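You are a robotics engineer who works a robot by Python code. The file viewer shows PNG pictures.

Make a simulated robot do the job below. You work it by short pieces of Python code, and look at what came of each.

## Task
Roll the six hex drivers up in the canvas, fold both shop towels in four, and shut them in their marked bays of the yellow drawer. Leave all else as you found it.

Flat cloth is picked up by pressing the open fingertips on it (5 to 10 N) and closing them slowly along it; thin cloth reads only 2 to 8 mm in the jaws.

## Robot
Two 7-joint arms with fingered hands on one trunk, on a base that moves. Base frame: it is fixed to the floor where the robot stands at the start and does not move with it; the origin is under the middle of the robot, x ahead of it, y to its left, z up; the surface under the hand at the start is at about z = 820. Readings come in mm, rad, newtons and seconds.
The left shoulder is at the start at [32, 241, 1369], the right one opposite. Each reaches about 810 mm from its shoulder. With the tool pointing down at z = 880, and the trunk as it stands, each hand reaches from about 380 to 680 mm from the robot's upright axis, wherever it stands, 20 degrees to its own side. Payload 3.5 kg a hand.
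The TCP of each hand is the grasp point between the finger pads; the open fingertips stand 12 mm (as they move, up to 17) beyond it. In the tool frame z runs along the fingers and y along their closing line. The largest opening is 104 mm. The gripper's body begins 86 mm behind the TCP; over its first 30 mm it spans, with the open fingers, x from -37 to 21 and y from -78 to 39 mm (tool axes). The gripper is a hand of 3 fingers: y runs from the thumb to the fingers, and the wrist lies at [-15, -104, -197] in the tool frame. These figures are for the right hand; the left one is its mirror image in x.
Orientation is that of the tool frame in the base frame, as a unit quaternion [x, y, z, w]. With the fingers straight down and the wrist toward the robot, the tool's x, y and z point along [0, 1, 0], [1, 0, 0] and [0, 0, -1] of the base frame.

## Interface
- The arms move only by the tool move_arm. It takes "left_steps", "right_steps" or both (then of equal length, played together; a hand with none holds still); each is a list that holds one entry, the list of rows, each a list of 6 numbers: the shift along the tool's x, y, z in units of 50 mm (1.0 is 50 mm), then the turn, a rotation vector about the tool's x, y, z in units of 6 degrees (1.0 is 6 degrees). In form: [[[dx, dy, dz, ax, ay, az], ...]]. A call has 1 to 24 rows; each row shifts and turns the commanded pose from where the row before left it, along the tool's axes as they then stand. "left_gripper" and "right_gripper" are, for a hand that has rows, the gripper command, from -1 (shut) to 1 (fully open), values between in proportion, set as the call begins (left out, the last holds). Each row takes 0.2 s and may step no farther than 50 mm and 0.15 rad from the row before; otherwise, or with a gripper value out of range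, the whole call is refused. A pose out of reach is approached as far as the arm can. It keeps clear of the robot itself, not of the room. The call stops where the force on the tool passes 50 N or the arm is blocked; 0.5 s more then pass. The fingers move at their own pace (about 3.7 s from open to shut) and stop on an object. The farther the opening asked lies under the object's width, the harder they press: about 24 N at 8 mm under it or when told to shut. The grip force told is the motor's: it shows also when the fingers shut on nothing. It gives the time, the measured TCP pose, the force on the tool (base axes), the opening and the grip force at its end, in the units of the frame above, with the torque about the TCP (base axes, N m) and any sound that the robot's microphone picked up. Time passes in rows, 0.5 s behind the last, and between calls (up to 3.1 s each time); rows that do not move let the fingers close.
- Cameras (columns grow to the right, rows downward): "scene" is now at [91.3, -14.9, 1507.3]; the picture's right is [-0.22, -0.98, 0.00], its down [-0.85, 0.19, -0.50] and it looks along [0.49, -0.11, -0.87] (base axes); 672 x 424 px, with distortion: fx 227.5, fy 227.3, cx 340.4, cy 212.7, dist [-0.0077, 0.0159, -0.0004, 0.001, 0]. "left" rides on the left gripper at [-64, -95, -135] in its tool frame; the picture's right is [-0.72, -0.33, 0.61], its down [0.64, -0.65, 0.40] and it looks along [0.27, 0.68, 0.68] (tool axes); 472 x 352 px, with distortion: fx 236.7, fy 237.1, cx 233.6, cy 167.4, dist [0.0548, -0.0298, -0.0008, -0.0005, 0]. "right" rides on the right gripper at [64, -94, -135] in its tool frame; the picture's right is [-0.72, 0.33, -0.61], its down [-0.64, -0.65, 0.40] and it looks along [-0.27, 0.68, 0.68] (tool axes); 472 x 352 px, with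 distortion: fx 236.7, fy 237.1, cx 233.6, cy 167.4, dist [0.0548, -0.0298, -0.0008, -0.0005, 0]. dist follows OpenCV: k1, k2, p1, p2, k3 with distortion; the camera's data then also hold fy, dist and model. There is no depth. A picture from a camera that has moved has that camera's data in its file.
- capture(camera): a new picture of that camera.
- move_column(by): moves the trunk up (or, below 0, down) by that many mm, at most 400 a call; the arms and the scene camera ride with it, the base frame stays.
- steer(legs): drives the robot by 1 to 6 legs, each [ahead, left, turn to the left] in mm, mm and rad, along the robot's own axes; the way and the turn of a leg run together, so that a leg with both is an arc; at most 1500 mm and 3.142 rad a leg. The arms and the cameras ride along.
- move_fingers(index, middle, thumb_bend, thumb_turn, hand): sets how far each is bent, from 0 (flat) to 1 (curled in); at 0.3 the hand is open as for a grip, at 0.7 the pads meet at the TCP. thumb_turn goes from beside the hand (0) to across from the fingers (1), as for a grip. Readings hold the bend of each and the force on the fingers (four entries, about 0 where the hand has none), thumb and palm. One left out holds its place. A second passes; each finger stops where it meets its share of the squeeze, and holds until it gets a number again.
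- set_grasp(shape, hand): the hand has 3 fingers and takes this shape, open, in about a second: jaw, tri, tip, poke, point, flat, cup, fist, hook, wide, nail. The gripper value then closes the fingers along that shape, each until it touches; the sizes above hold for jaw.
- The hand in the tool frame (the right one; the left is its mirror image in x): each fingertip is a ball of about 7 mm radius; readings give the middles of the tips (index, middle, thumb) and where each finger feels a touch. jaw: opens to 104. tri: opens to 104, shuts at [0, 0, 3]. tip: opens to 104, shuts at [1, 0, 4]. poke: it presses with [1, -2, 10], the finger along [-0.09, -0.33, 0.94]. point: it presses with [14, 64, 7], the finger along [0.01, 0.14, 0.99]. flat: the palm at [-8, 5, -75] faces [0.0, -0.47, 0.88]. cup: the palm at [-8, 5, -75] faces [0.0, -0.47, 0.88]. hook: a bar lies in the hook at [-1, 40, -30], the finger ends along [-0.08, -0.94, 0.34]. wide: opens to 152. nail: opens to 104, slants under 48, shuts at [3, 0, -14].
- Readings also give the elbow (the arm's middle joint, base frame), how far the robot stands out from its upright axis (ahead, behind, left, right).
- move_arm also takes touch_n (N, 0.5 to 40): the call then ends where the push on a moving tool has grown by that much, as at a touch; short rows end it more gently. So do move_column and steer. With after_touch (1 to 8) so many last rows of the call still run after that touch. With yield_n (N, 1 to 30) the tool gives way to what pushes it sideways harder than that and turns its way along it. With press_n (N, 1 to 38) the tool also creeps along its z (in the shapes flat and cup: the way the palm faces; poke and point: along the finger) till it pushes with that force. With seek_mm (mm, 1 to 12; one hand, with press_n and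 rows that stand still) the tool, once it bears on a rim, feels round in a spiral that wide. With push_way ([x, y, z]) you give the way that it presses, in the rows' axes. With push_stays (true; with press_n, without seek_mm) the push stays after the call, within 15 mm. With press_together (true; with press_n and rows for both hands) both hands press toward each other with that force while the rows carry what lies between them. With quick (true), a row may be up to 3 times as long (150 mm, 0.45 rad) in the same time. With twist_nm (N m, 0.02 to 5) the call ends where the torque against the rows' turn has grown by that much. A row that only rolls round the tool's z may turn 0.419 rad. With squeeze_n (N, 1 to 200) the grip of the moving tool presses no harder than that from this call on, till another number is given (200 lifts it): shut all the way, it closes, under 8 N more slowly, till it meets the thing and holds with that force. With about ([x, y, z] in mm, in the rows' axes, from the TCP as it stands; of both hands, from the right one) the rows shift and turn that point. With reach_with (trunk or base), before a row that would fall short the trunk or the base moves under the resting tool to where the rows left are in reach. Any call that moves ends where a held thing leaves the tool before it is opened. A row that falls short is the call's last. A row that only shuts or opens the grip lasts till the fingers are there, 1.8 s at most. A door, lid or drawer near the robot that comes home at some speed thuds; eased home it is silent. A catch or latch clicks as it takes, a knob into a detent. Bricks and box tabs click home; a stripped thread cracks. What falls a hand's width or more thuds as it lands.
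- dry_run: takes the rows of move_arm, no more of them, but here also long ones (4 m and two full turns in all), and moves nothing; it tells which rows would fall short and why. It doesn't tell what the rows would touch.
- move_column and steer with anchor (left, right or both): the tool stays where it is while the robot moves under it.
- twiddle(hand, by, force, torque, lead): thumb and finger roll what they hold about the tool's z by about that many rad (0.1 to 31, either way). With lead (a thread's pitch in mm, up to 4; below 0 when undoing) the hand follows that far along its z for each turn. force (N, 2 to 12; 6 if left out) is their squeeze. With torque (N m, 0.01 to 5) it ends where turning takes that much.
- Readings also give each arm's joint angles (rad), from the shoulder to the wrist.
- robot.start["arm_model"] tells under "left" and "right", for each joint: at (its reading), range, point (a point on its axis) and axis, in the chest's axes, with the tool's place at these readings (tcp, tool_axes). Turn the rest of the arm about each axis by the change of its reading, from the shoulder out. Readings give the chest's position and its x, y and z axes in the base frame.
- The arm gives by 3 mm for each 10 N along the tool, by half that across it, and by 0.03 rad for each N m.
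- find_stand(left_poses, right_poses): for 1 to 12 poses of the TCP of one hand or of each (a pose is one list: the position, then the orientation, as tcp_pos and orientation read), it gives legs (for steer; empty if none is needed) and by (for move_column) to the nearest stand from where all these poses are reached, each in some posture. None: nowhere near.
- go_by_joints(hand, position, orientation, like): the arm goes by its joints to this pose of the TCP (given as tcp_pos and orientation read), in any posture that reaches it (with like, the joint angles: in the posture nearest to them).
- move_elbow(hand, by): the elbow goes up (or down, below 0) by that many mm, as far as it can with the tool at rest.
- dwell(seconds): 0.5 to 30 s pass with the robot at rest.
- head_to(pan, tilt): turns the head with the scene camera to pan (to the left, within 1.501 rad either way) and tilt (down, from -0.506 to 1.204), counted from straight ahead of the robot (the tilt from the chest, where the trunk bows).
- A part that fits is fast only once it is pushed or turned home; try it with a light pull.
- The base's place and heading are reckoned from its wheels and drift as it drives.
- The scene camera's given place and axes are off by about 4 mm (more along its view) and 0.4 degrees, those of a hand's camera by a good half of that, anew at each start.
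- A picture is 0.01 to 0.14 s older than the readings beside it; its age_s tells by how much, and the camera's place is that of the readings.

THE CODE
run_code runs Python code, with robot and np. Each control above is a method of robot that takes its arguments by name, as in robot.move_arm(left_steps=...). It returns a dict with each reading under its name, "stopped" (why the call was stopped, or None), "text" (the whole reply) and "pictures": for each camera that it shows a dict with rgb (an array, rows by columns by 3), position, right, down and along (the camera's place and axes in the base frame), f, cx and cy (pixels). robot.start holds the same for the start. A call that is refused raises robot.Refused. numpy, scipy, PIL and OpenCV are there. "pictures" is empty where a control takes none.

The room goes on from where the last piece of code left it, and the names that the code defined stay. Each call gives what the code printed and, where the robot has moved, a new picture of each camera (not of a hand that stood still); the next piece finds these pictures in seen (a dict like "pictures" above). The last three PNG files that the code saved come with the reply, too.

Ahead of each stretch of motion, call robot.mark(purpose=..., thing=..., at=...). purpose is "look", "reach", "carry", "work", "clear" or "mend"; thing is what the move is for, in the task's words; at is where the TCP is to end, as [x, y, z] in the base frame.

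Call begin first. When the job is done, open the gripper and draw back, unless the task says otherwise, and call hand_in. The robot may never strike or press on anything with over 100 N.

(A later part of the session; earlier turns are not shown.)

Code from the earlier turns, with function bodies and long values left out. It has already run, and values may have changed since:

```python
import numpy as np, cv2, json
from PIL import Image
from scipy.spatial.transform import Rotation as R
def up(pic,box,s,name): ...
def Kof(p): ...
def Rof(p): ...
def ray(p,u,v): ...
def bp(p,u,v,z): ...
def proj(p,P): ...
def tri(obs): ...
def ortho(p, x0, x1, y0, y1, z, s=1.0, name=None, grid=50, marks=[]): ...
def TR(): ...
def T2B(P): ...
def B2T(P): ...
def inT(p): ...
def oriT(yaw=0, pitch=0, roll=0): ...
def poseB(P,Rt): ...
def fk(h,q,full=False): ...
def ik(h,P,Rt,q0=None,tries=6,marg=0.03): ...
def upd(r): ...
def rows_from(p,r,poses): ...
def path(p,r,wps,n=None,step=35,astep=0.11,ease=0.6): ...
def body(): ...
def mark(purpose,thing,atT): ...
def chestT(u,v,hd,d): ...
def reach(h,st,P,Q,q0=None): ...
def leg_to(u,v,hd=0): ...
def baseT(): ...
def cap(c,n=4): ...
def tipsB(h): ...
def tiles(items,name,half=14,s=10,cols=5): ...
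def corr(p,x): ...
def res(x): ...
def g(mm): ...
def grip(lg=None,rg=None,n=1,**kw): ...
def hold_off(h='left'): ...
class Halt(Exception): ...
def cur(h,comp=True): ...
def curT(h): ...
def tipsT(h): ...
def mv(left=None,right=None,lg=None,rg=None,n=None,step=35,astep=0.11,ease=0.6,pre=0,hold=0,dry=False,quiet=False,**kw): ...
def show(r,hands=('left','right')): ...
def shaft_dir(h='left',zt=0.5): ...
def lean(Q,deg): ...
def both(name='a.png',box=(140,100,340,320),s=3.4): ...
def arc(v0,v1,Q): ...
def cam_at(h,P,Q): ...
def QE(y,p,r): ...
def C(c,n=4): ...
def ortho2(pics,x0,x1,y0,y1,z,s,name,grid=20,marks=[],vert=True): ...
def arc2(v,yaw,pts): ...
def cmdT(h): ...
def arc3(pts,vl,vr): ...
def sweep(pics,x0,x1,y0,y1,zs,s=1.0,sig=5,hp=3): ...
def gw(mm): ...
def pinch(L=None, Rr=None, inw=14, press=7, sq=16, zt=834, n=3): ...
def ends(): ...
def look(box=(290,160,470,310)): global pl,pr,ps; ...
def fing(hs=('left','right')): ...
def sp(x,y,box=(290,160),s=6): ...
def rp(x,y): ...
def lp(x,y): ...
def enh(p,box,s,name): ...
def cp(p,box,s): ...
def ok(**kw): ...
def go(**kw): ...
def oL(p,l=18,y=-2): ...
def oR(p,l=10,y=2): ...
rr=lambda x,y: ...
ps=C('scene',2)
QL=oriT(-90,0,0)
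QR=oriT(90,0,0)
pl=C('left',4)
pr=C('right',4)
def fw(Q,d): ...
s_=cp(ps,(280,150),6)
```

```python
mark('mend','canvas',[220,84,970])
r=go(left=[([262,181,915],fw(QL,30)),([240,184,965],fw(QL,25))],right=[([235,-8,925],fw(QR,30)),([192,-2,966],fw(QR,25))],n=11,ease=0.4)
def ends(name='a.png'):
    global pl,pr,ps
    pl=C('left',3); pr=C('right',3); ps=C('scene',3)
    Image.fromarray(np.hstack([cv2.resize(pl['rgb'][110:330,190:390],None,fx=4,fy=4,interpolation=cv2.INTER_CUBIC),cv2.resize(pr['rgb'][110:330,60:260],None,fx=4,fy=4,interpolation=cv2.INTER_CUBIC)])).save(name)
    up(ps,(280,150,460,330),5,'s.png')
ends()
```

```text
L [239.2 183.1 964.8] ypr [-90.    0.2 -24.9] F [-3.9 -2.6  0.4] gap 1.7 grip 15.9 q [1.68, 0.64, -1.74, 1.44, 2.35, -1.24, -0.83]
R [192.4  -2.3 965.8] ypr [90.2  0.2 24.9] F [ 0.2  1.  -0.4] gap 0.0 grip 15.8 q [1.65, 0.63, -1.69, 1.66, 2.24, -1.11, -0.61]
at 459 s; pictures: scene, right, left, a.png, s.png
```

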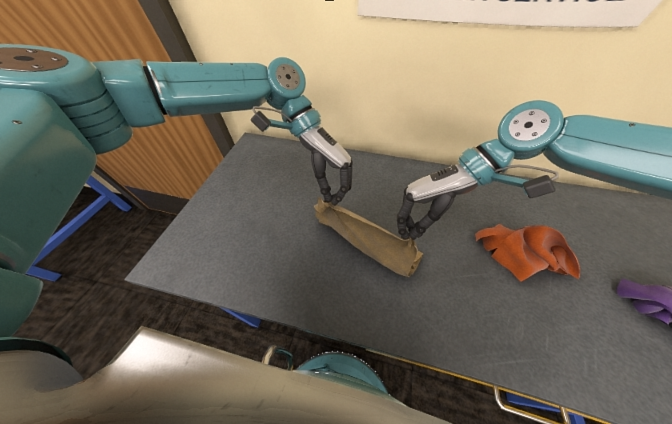

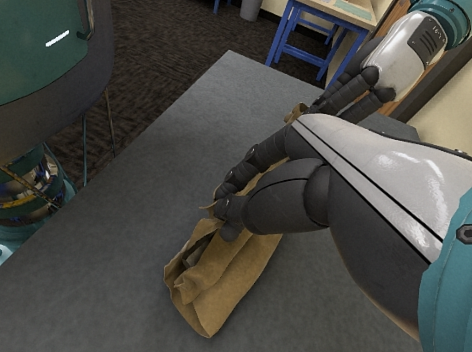

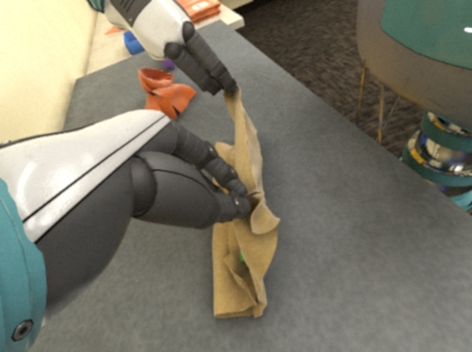

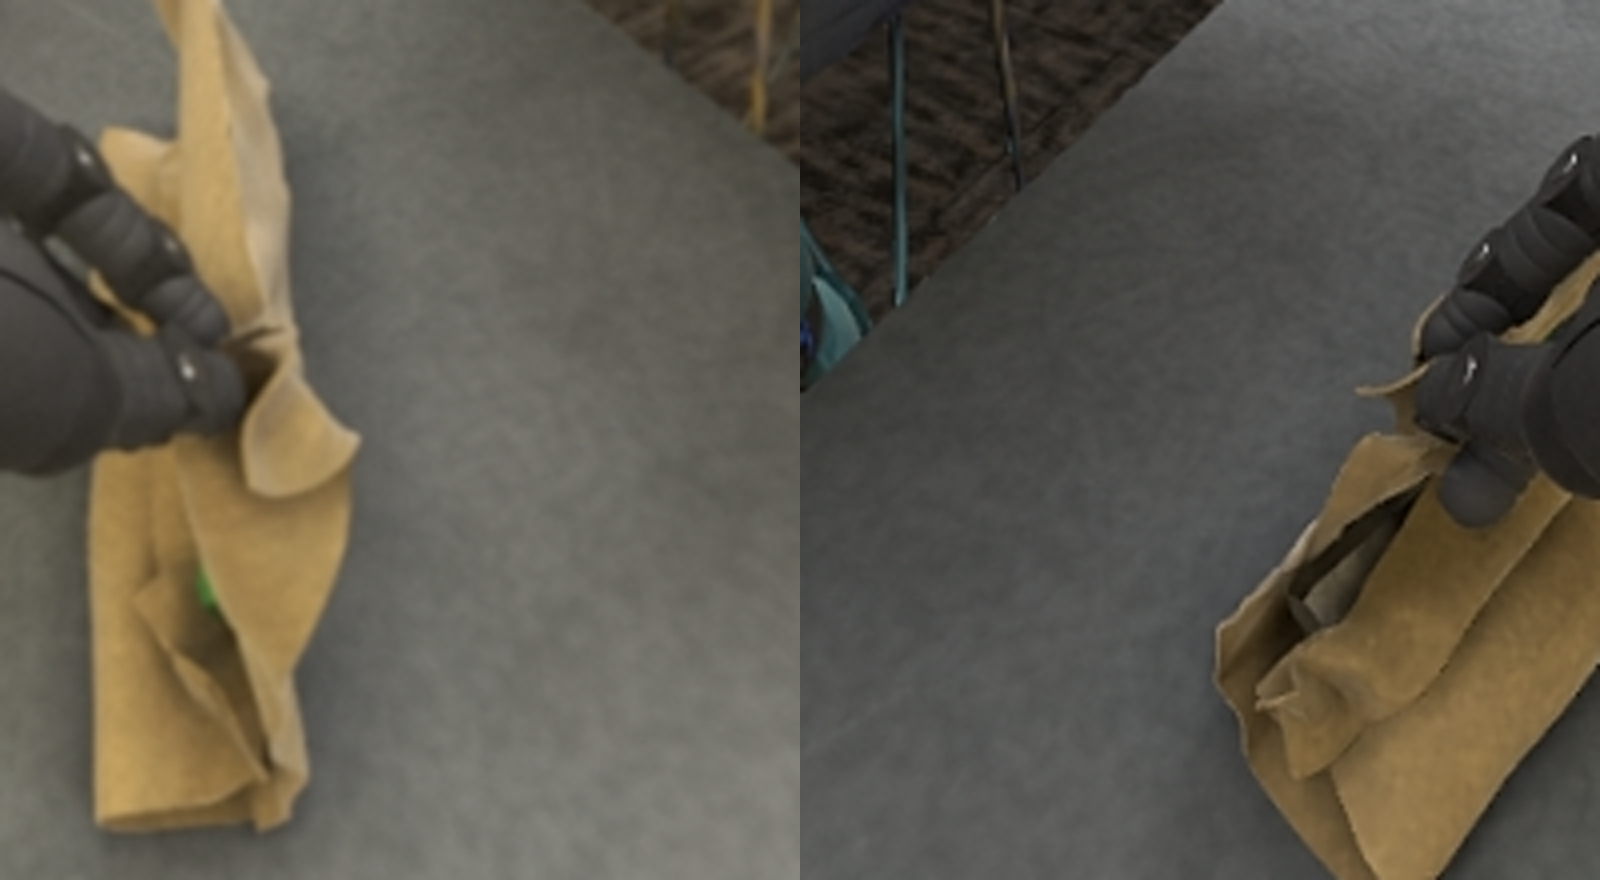

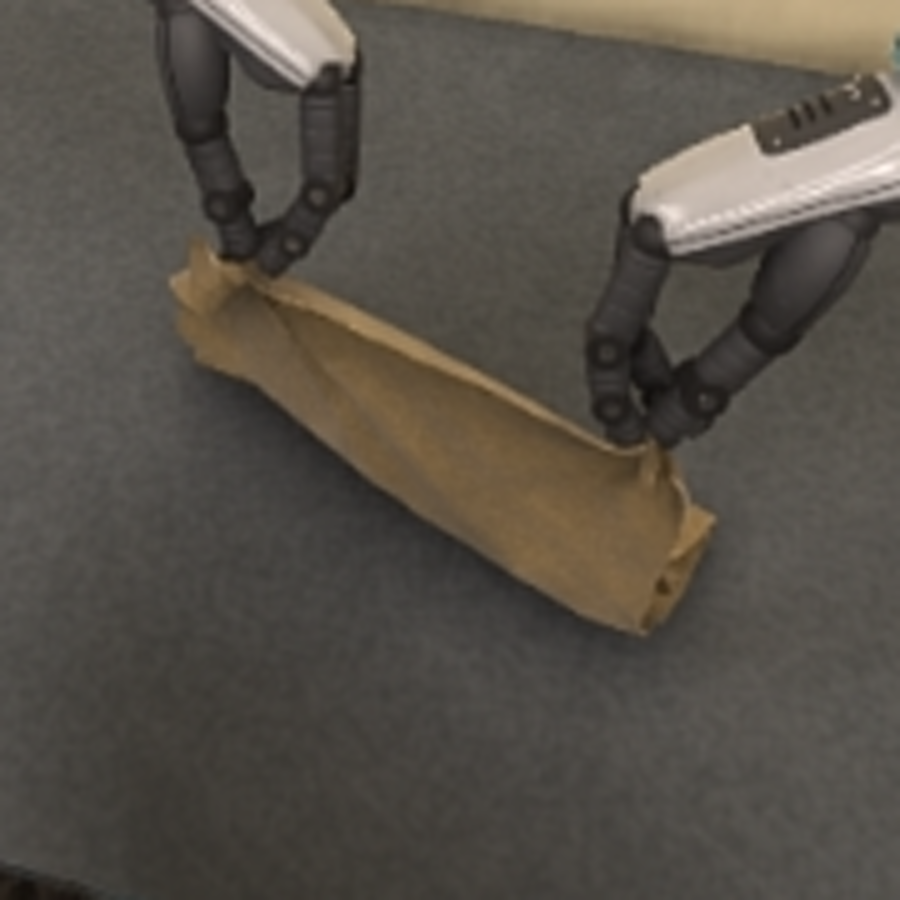

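```python
print('Lfar',bp(pl,214,316,828),'Lpleat',bp(pl,255,317,825),'Lnear',bp(pl,266,304,835))
print('Rfar',bp(pr,208,337,835),'Rnear',bp(pr,168,295,825))
s_=cp(ps,(280,150),5)
for x,y in [(200,360),(250,378),(330,448),(400,497),(500,566),(580,612),(648,633)]: print(bp(*s_(x,y),833))
pl=C('left',6); enh(pl,(200,190,300,330),8,'l.png'); pr=C('right',6); enh(pr,(150,190,290,345),7,'r.png')
```

```text
Lfar [312.5 203.7 828. ] Lpleat [271.4 221.1 825. ] Lnear [254.9 217.2 835. ]
Rfar [228.  -52.6 835. ] Rnear [173.7 -33.5 825. ]
[257.4 215.7 833. ]
[253.  186.8 833. ]
[222.5 136.4 833. ]
[204.3  96.8 833. ]
[180.4  44.  833. ]
[166.9   5.  833. ]
[164.5 -26.1 833. ]
at 459 s; pictures: l.png, r.png
```

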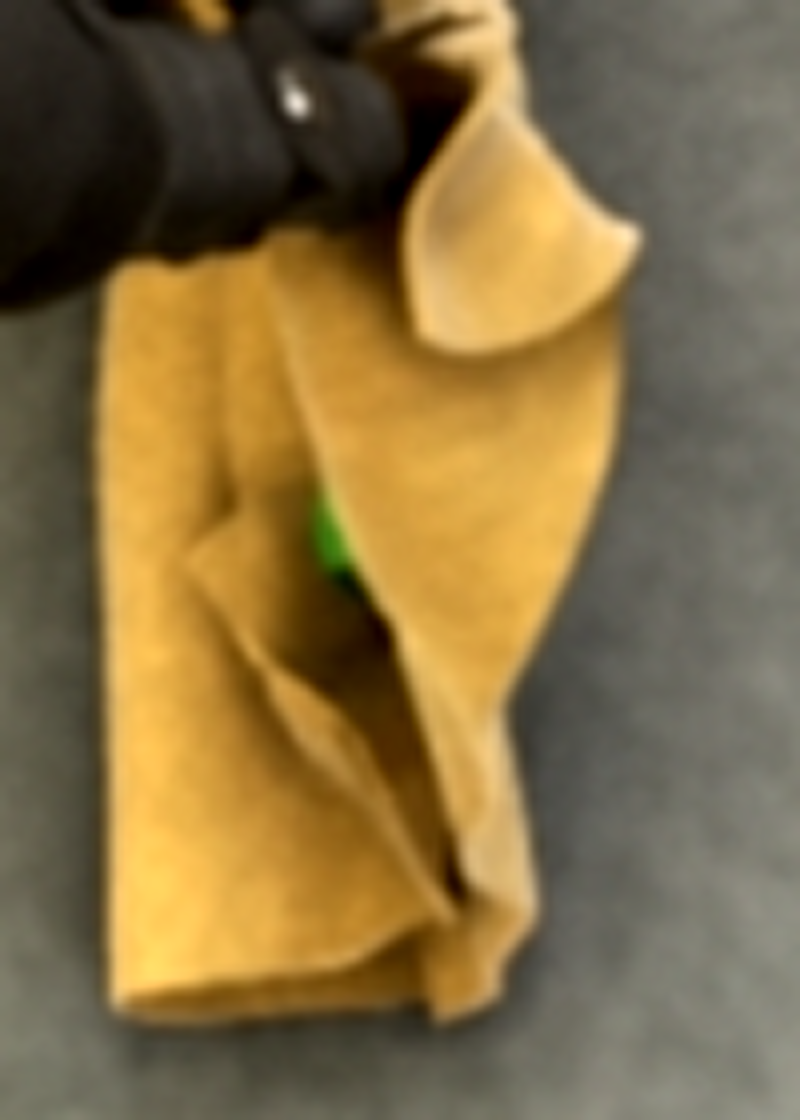

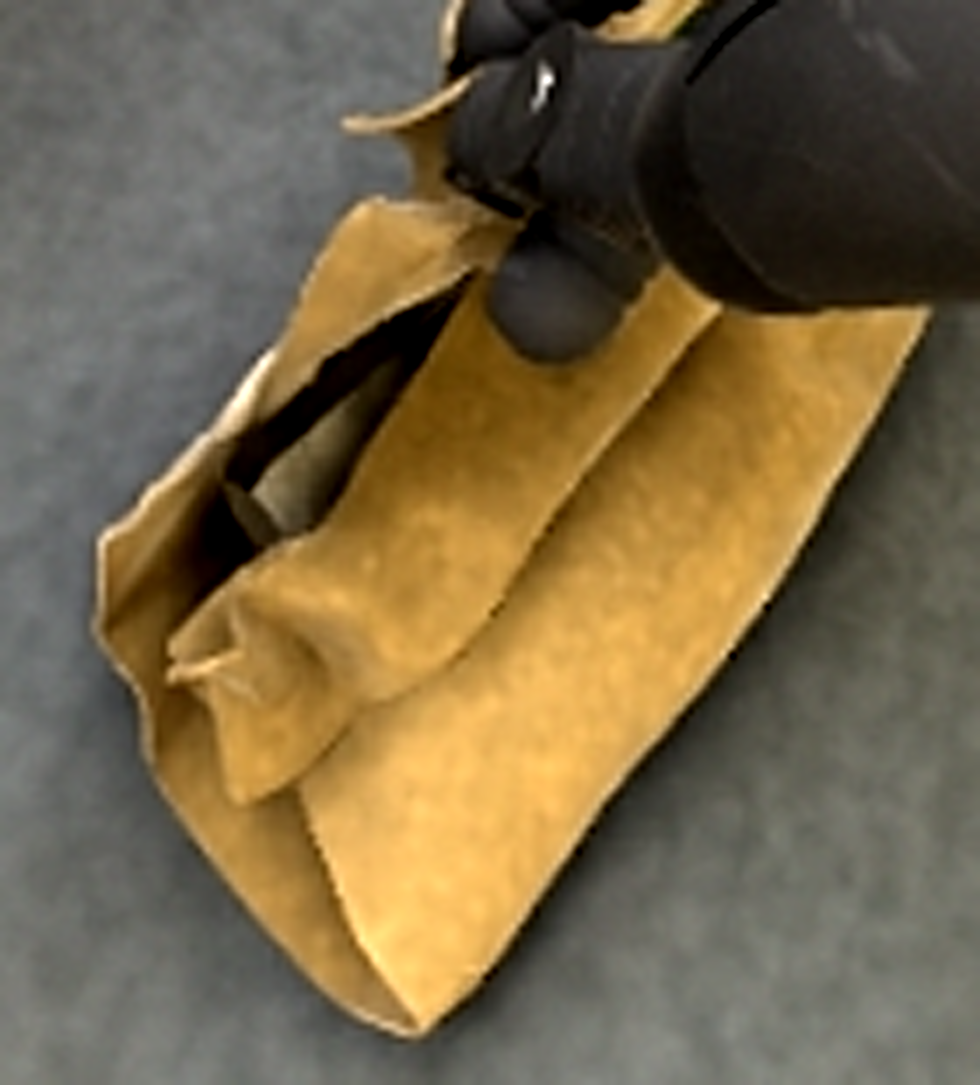

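```python
mark('mend','canvas',[58,88,850])
r=go(left=[([185,182,945],fw(QL,12)),([125,181,895],QL),([85,180,860],QL),([52,180,848],QL)],right=[([140,-3,935],fw(QR,12)),([92,-4,890],QR),([68,-5,862],QR),([55,-5,848],QR)],n=16,ease=0.4)
look((280,170,460,350)); ortho2([ps],20,340,-100,260,835,2.8,'o.png')
```

```text
L [ 50.7 179.3 848.3] ypr [-89.7   0.    0.2] F [ 0.8 -0.4 -0.4] gap 1.5 grip 15.7 q [1.5, 0.98, -2.06, 2.45, 0.94, -0.62, 0.04]
R [ 54.3  -4.7 848.5] ypr [90.  -0.2  0.2] F [-0.1  0.4 -0.1] gap 0.0 grip 15.8 q [1.45, 0.82, -1.98, 2.41, 0.87, -0.68, 0.19]
at 463 s; pictures: scene, right, left, a.png, s.png, o.png
```

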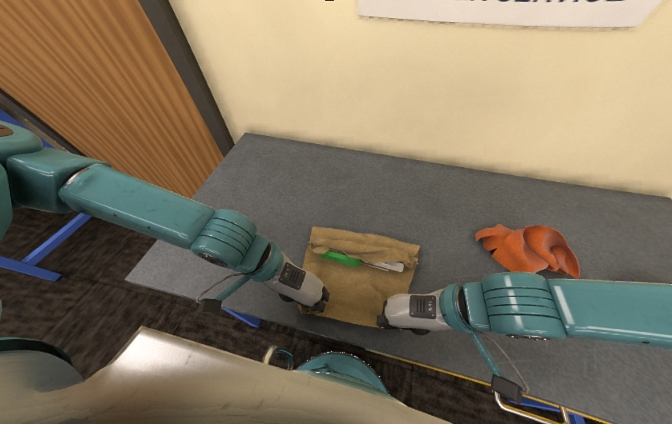

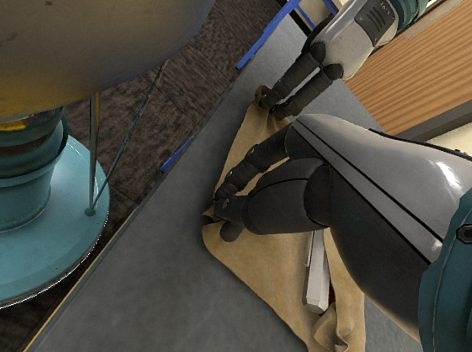

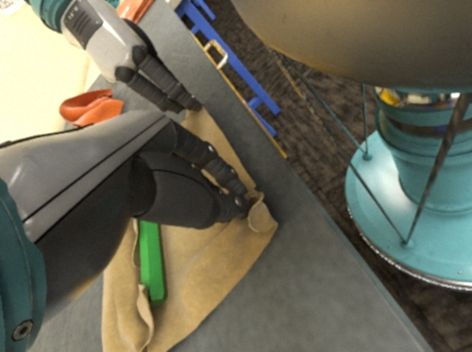

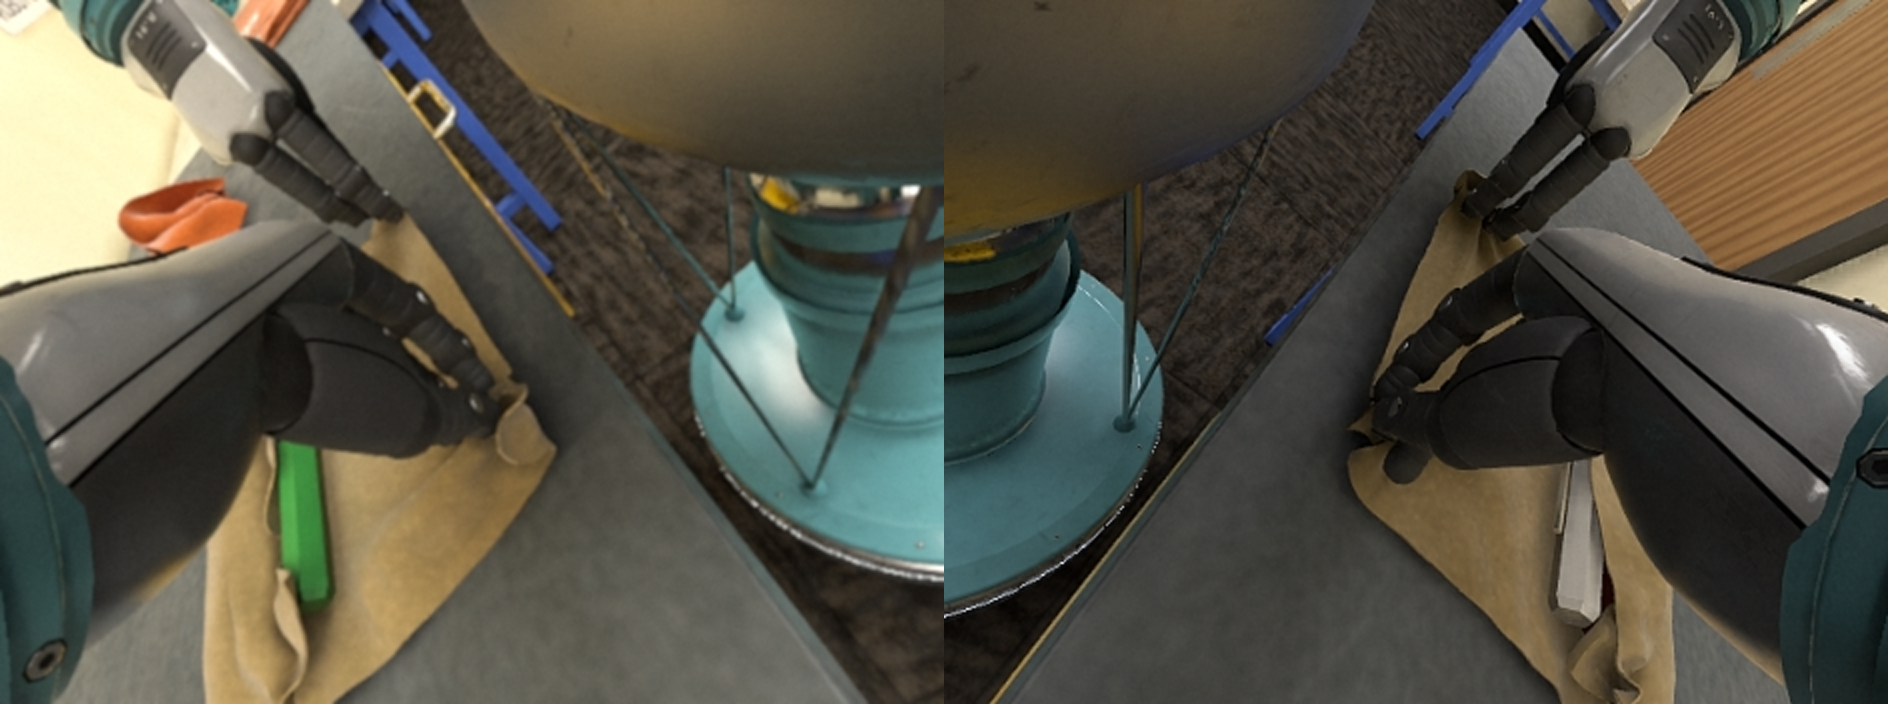

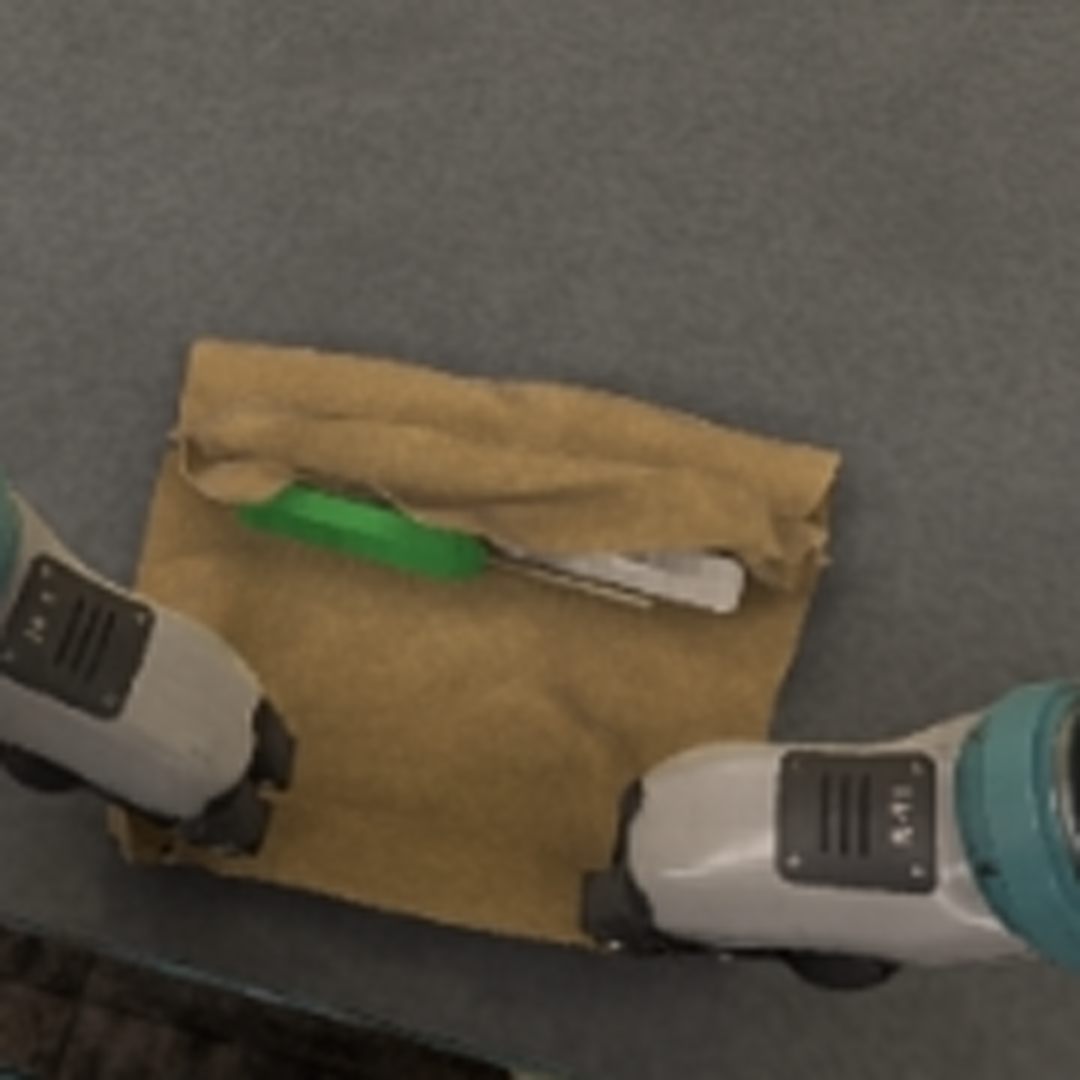

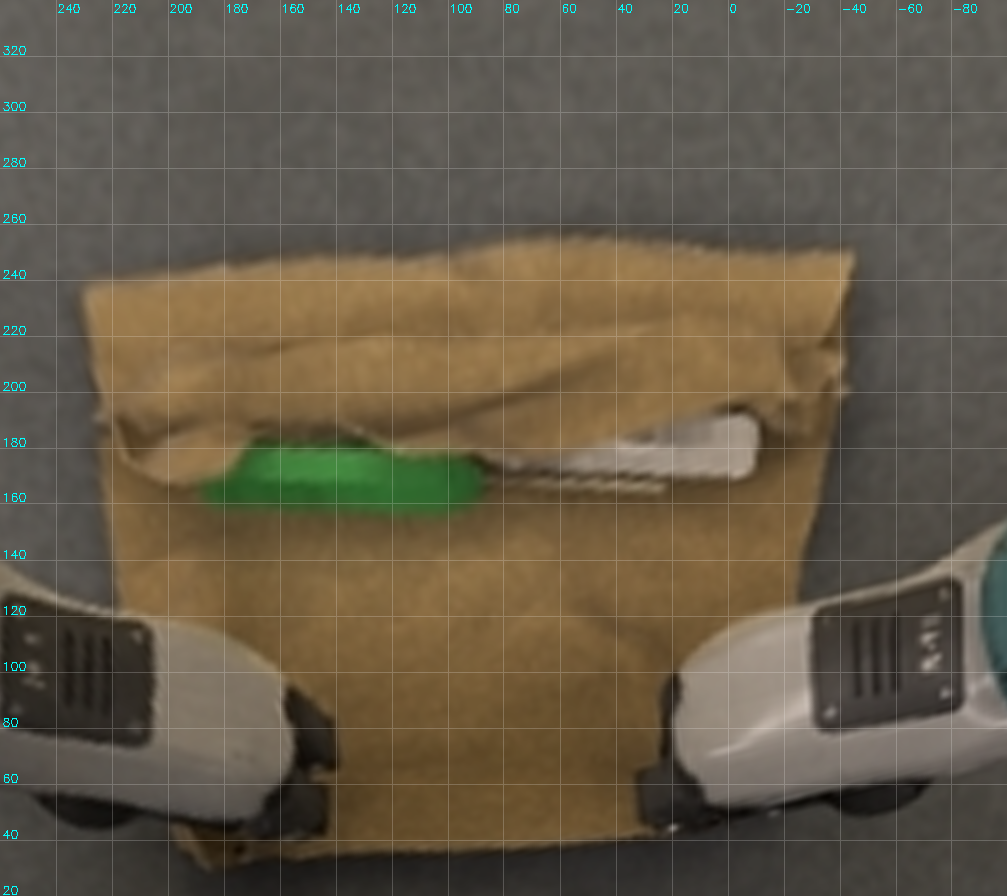

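```python
r=mv(left=[([53,179,839],QL)],right=[([56,-5,839],QR)],n=2,ease=0,quiet=True)
r=mv(left=[([53,181,840],QL)],right=[([56,-7,840],QR)],n=3,lg=gw(42),rg=gw(42),ease=0,quiet=True)
mark('mend','canvas',[180,90,890])
r=go(left=[([62,182,862],QL),([120,195,888],QL),([170,205,892],oriT(-85,0,0))],right=[([64,-8,862],QR),([130,-22,888],QR),([190,-32,892],oriT(85,0,0))],n=9,ease=0.4)
pl=C('left',5); pr=C('right',5); ps=C('scene',5)
enh(pl,(170,130,370,330),5,'l.png'); enh(pr,(100,130,300,330),5,'r.png'); enh(ps,(290,200,440,330),7,'s.png')
```

```text
L [170.3 205.3 892.3] ypr [-85.1  -0.1  -0.1] F [-0.6  0.7 -0.5] gap 41.6 grip 0.0 q [1.74, 0.98, -2.01, 2.14, 1.66, -0.61, -0.48]
R [189.8 -32.3 892.5] ypr [85.  -0.4 -0. ] F [-0.1  0.4 -0.1] gap 41.6 grip 0.0 q [1.72, 0.83, -1.98, 2.06, 1.63, -0.6, -0.38]
at 467 s; pictures: scene, right, left, l.png, r.png, s.png
```

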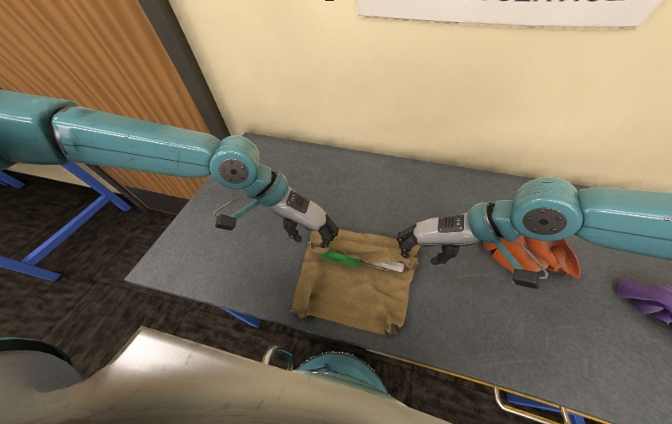

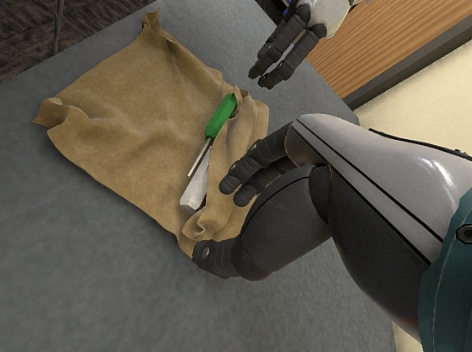

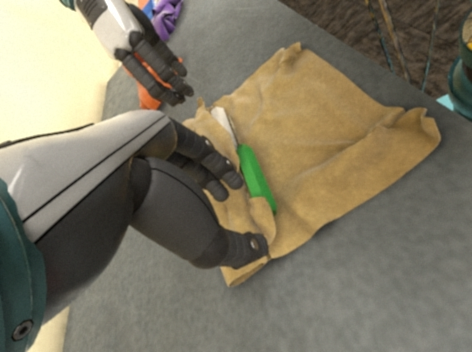

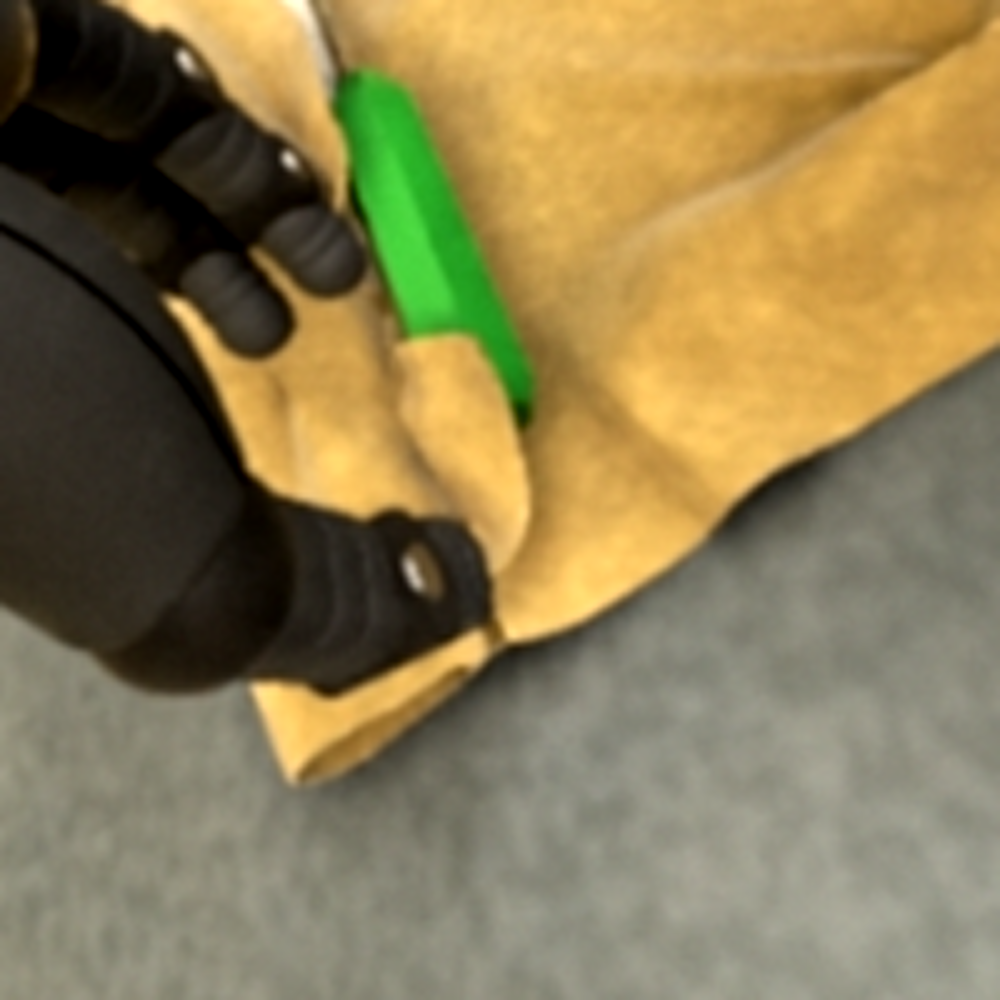

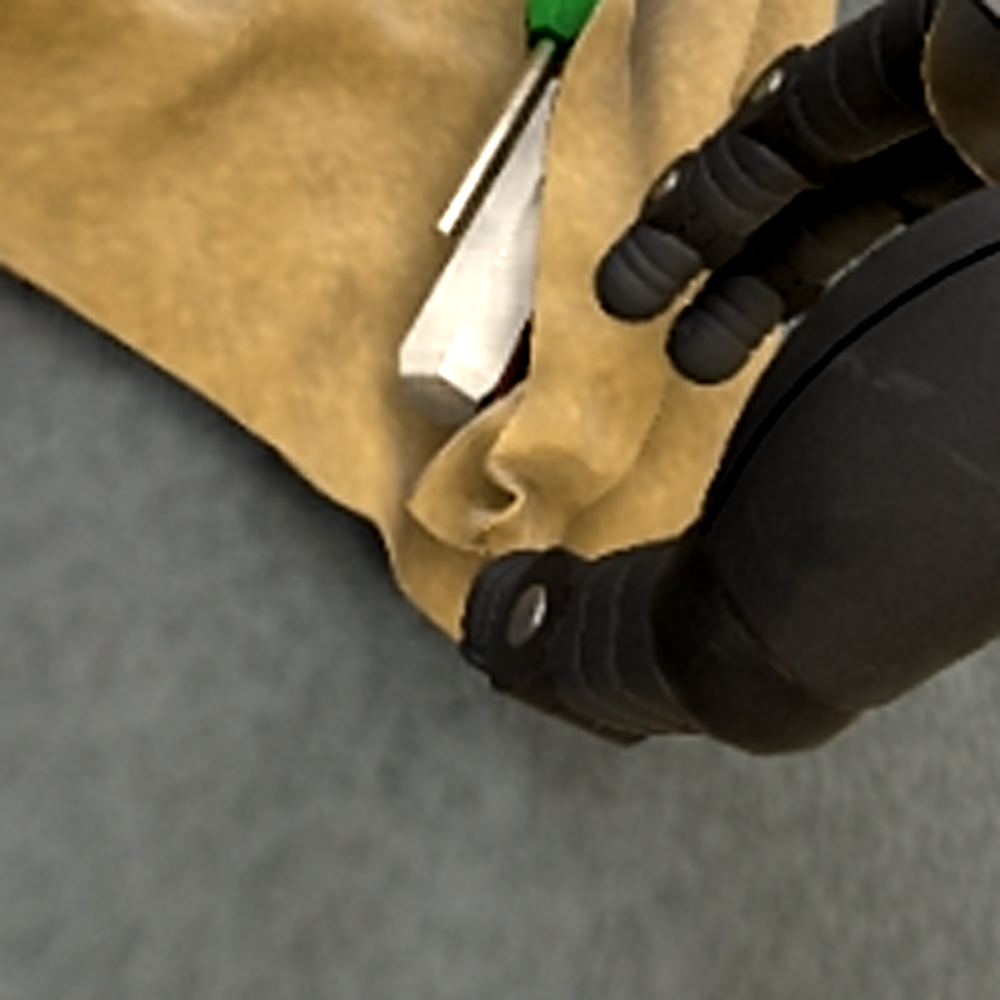

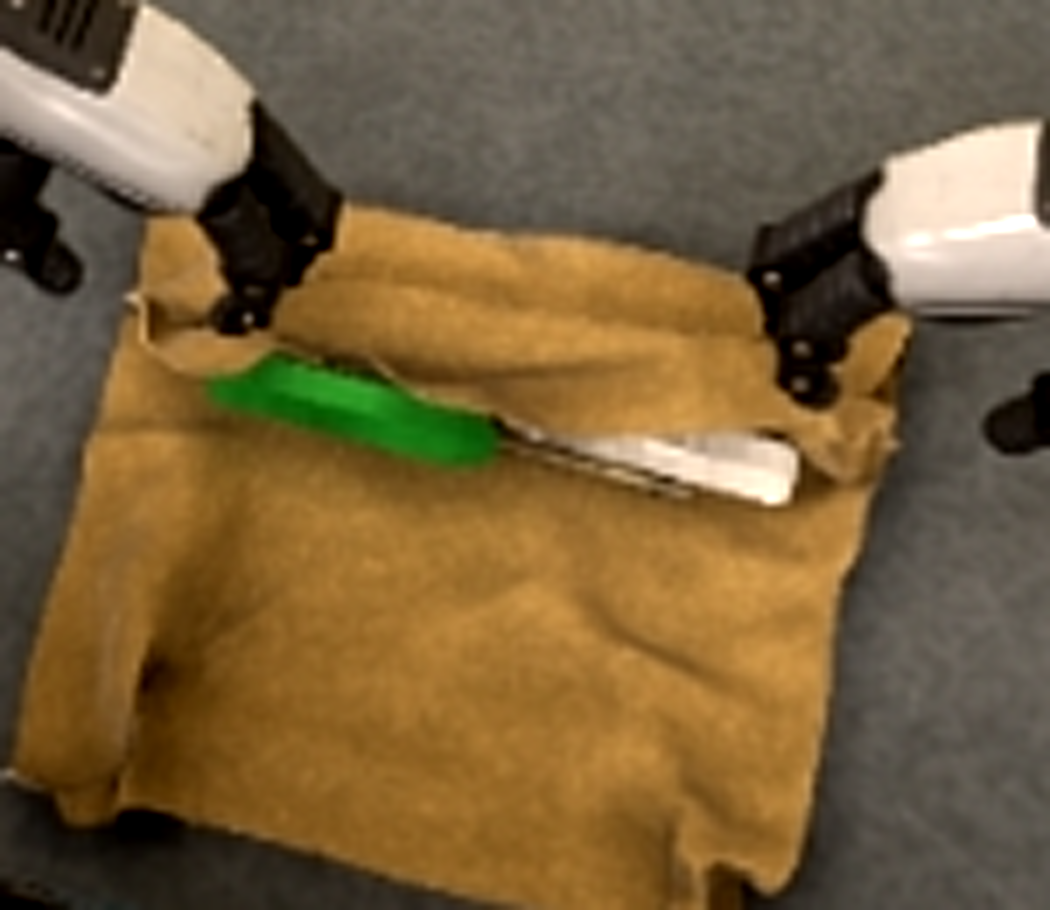

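```python
l_=cp(pl,(170,130),5); r_=cp(pr,(100,130),5); s_=cp(ps,(290,200),7)
for nm,o in dict(tab1=[l_(472,337),s_(265,355),(pr,234,96)],tab1b=[l_(398,343),s_(275,335)],tab2=[l_(527,520),s_(165,362)],tab3=[l_(490,585),s_(143,335)],rc=[r_(410,505),s_(835,478)],rr=[r_(520,495),s_(848,428)],r3=[r_(490,465),s_(825,425)],r4=[r_(482,550),s_(875,455)],wb=[r_(432,398),s_(790,478)],gb=[l_(520,410),s_(210,392)]).items():
    X,e=tri(o); print(nm,X,e)
ortho2([pl,pr,ps],130,270,-60,250,845,3.4,'o.png',grid=10)
```

```text
tab1 [171.3 172.8 842.9] [[-5.2, -0.3], [-1.6, 1.9], [-0.0, 1.1]]
tab1b [182.2 168.7 845.2] [[-1.5, 0.5], [-0.2, 0.6]]
tab2 [175.2 206.8 826.9] [[2.0, -0.6], [0.2, -0.8]]
tab3 [182.6 216.4 832.7] [[3.8, -1.4], [0.4, -1.5]]
rc [190.7 -26.5 820.3] [[-0.3, -0.1], [-0.0, -0.1]]
rr [200.1 -24.7 843. ] [[-1.5, -0.4], [0.1, -0.6]]
r3 [198.6 -18.5 836.8] [[2.1, 0.5], [-0.0, 0.9]]
r4 [197.5 -35.4 837.4] [[-3.6, -1.0], [0.1, -1.5]]
wb [182.6 -10.  829.5] [[-0.2, -0.0], [-0.0, -0.1]]
gb [167.1 187.6 828.4] [[1.6, -0.5], [0.2, -0.7]]
at 467 s; pictures: o.png
```

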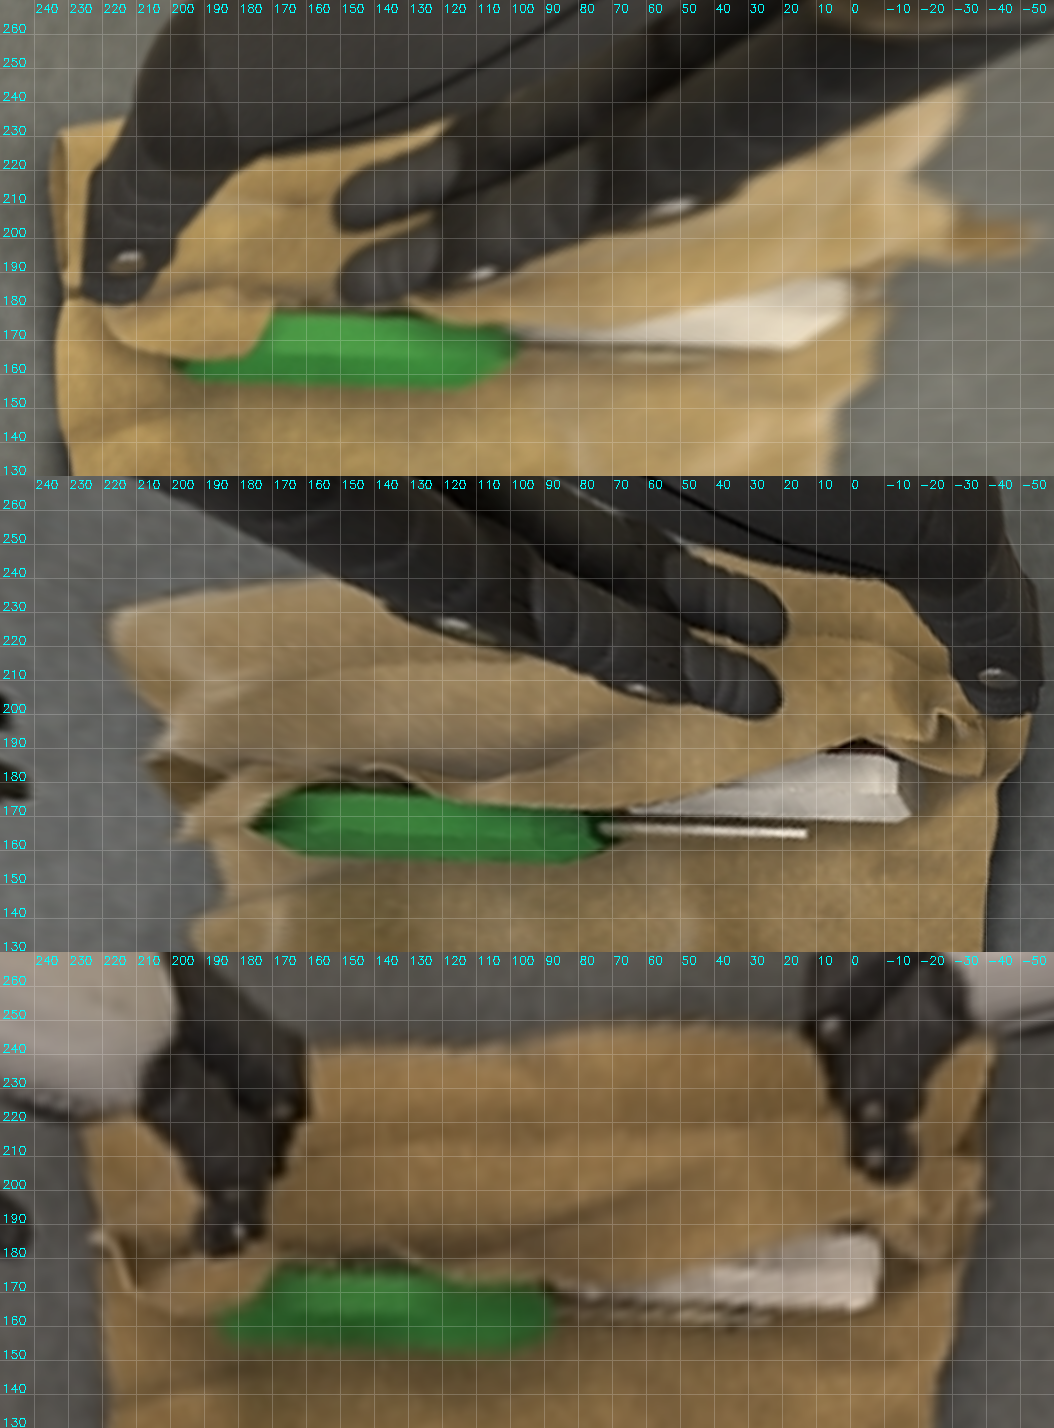

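```python
QL=oriT(-12,0,0); QR=oriT(10,0,0)
mark('mend','canvas',[190,88,836])
r=go(left=[([182,208,872],oriT(-30,0,0)),([181,205,856],QL),([180,205,835.5],QL)],right=[([200,-31,872],oriT(28,0,0)),([202,-28,856],QR),([202,-28,835.5],QR)],n=14,lg=gw(30),rg=gw(22),ease=0.4,astep=0.13)
r=grip(lg=-1,rg=-1,n=3,squeeze_n=16); fing()
r=go(left=[([190,204,868],QL)],right=[([208,-27,868],QR)],n=5,ease=0.3,hold=1)
look((290,180,460,330))
```

```text
L [179.7 204.4 836.2] ypr [-11.9  -0.1  -0.1] F [-0.3 -0.3  2.3] gap 30.0 grip 0.2 q [1.29, 0.84, -1.82, 2.35, 0.31, -1.32, 1.54]
R [202.1 -28.2 835.8] ypr [10.1 -0.1 -0.4] F [-0.1 -0.5  1.3] gap 21.8 grip 0.0 q [1.29, 0.65, -1.78, 2.22, 0.37, -1.4, 1.57]
L [179.7 204.7 835.8] ypr [-12.   0.   0.] F [-0.3 -0.8  0.8] gap 0.0 grip 16.0 q [1.29, 0.84, -1.82, 2.35, 0.31, -1.32, 1.54]
R [202.  -28.2 835.6] ypr [10.2  0.  -0.4] F [0.1 0.  0.8] gap 0.0 grip 16.1 q [1.29, 0.65, -1.78, 2.22, 0.37, -1.4, 1.57]
left bend [0.7, 0.71, 0.7, 1.0] ff [0.0, 0.1, 0.0, 0.0, 0.1, 0.0] tips [[-6.4, 2.6, 3.7], [11.9, 2.9, 3.8], [-0.9, -11.5, 3.7]] touch [[-6.7, 29.3, 2.5], [12.9, 32.1, 8.6], [0.6, -35.0, 4.6]]
right bend [0.68, 0.71, 0.7, 1.0] ff [0.0, 0.1, 0.0, 0.0, 0.1, 0.1] tips [[2.1, 4.6, 5.2], [-10.4, 2.8, 3.9], [-2.7, -7.4, 4.0]] touch [[7.3, 31.7, -0.3], None, [0.0, -10.3, 0.7]]
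L [190.8 204.1 867.7] ypr [-12.   0.   0.] F [-0.6  0.4 -0.7] gap 0.0 grip 15.9 q [1.35, 0.85, -1.76, 2.38, 0.43, -1.35, 1.5]
R [208.2 -26.8 867.3] ypr [9.5 0.  0.2] F [-0.2  0.2 -0.3] gap 0.0 grip 15.9 q [1.34, 0.66, -1.71, 2.26, 0.47, -1.44, 1.55]
at 475 s; pictures: scene, right, left, a.png, s.png
```

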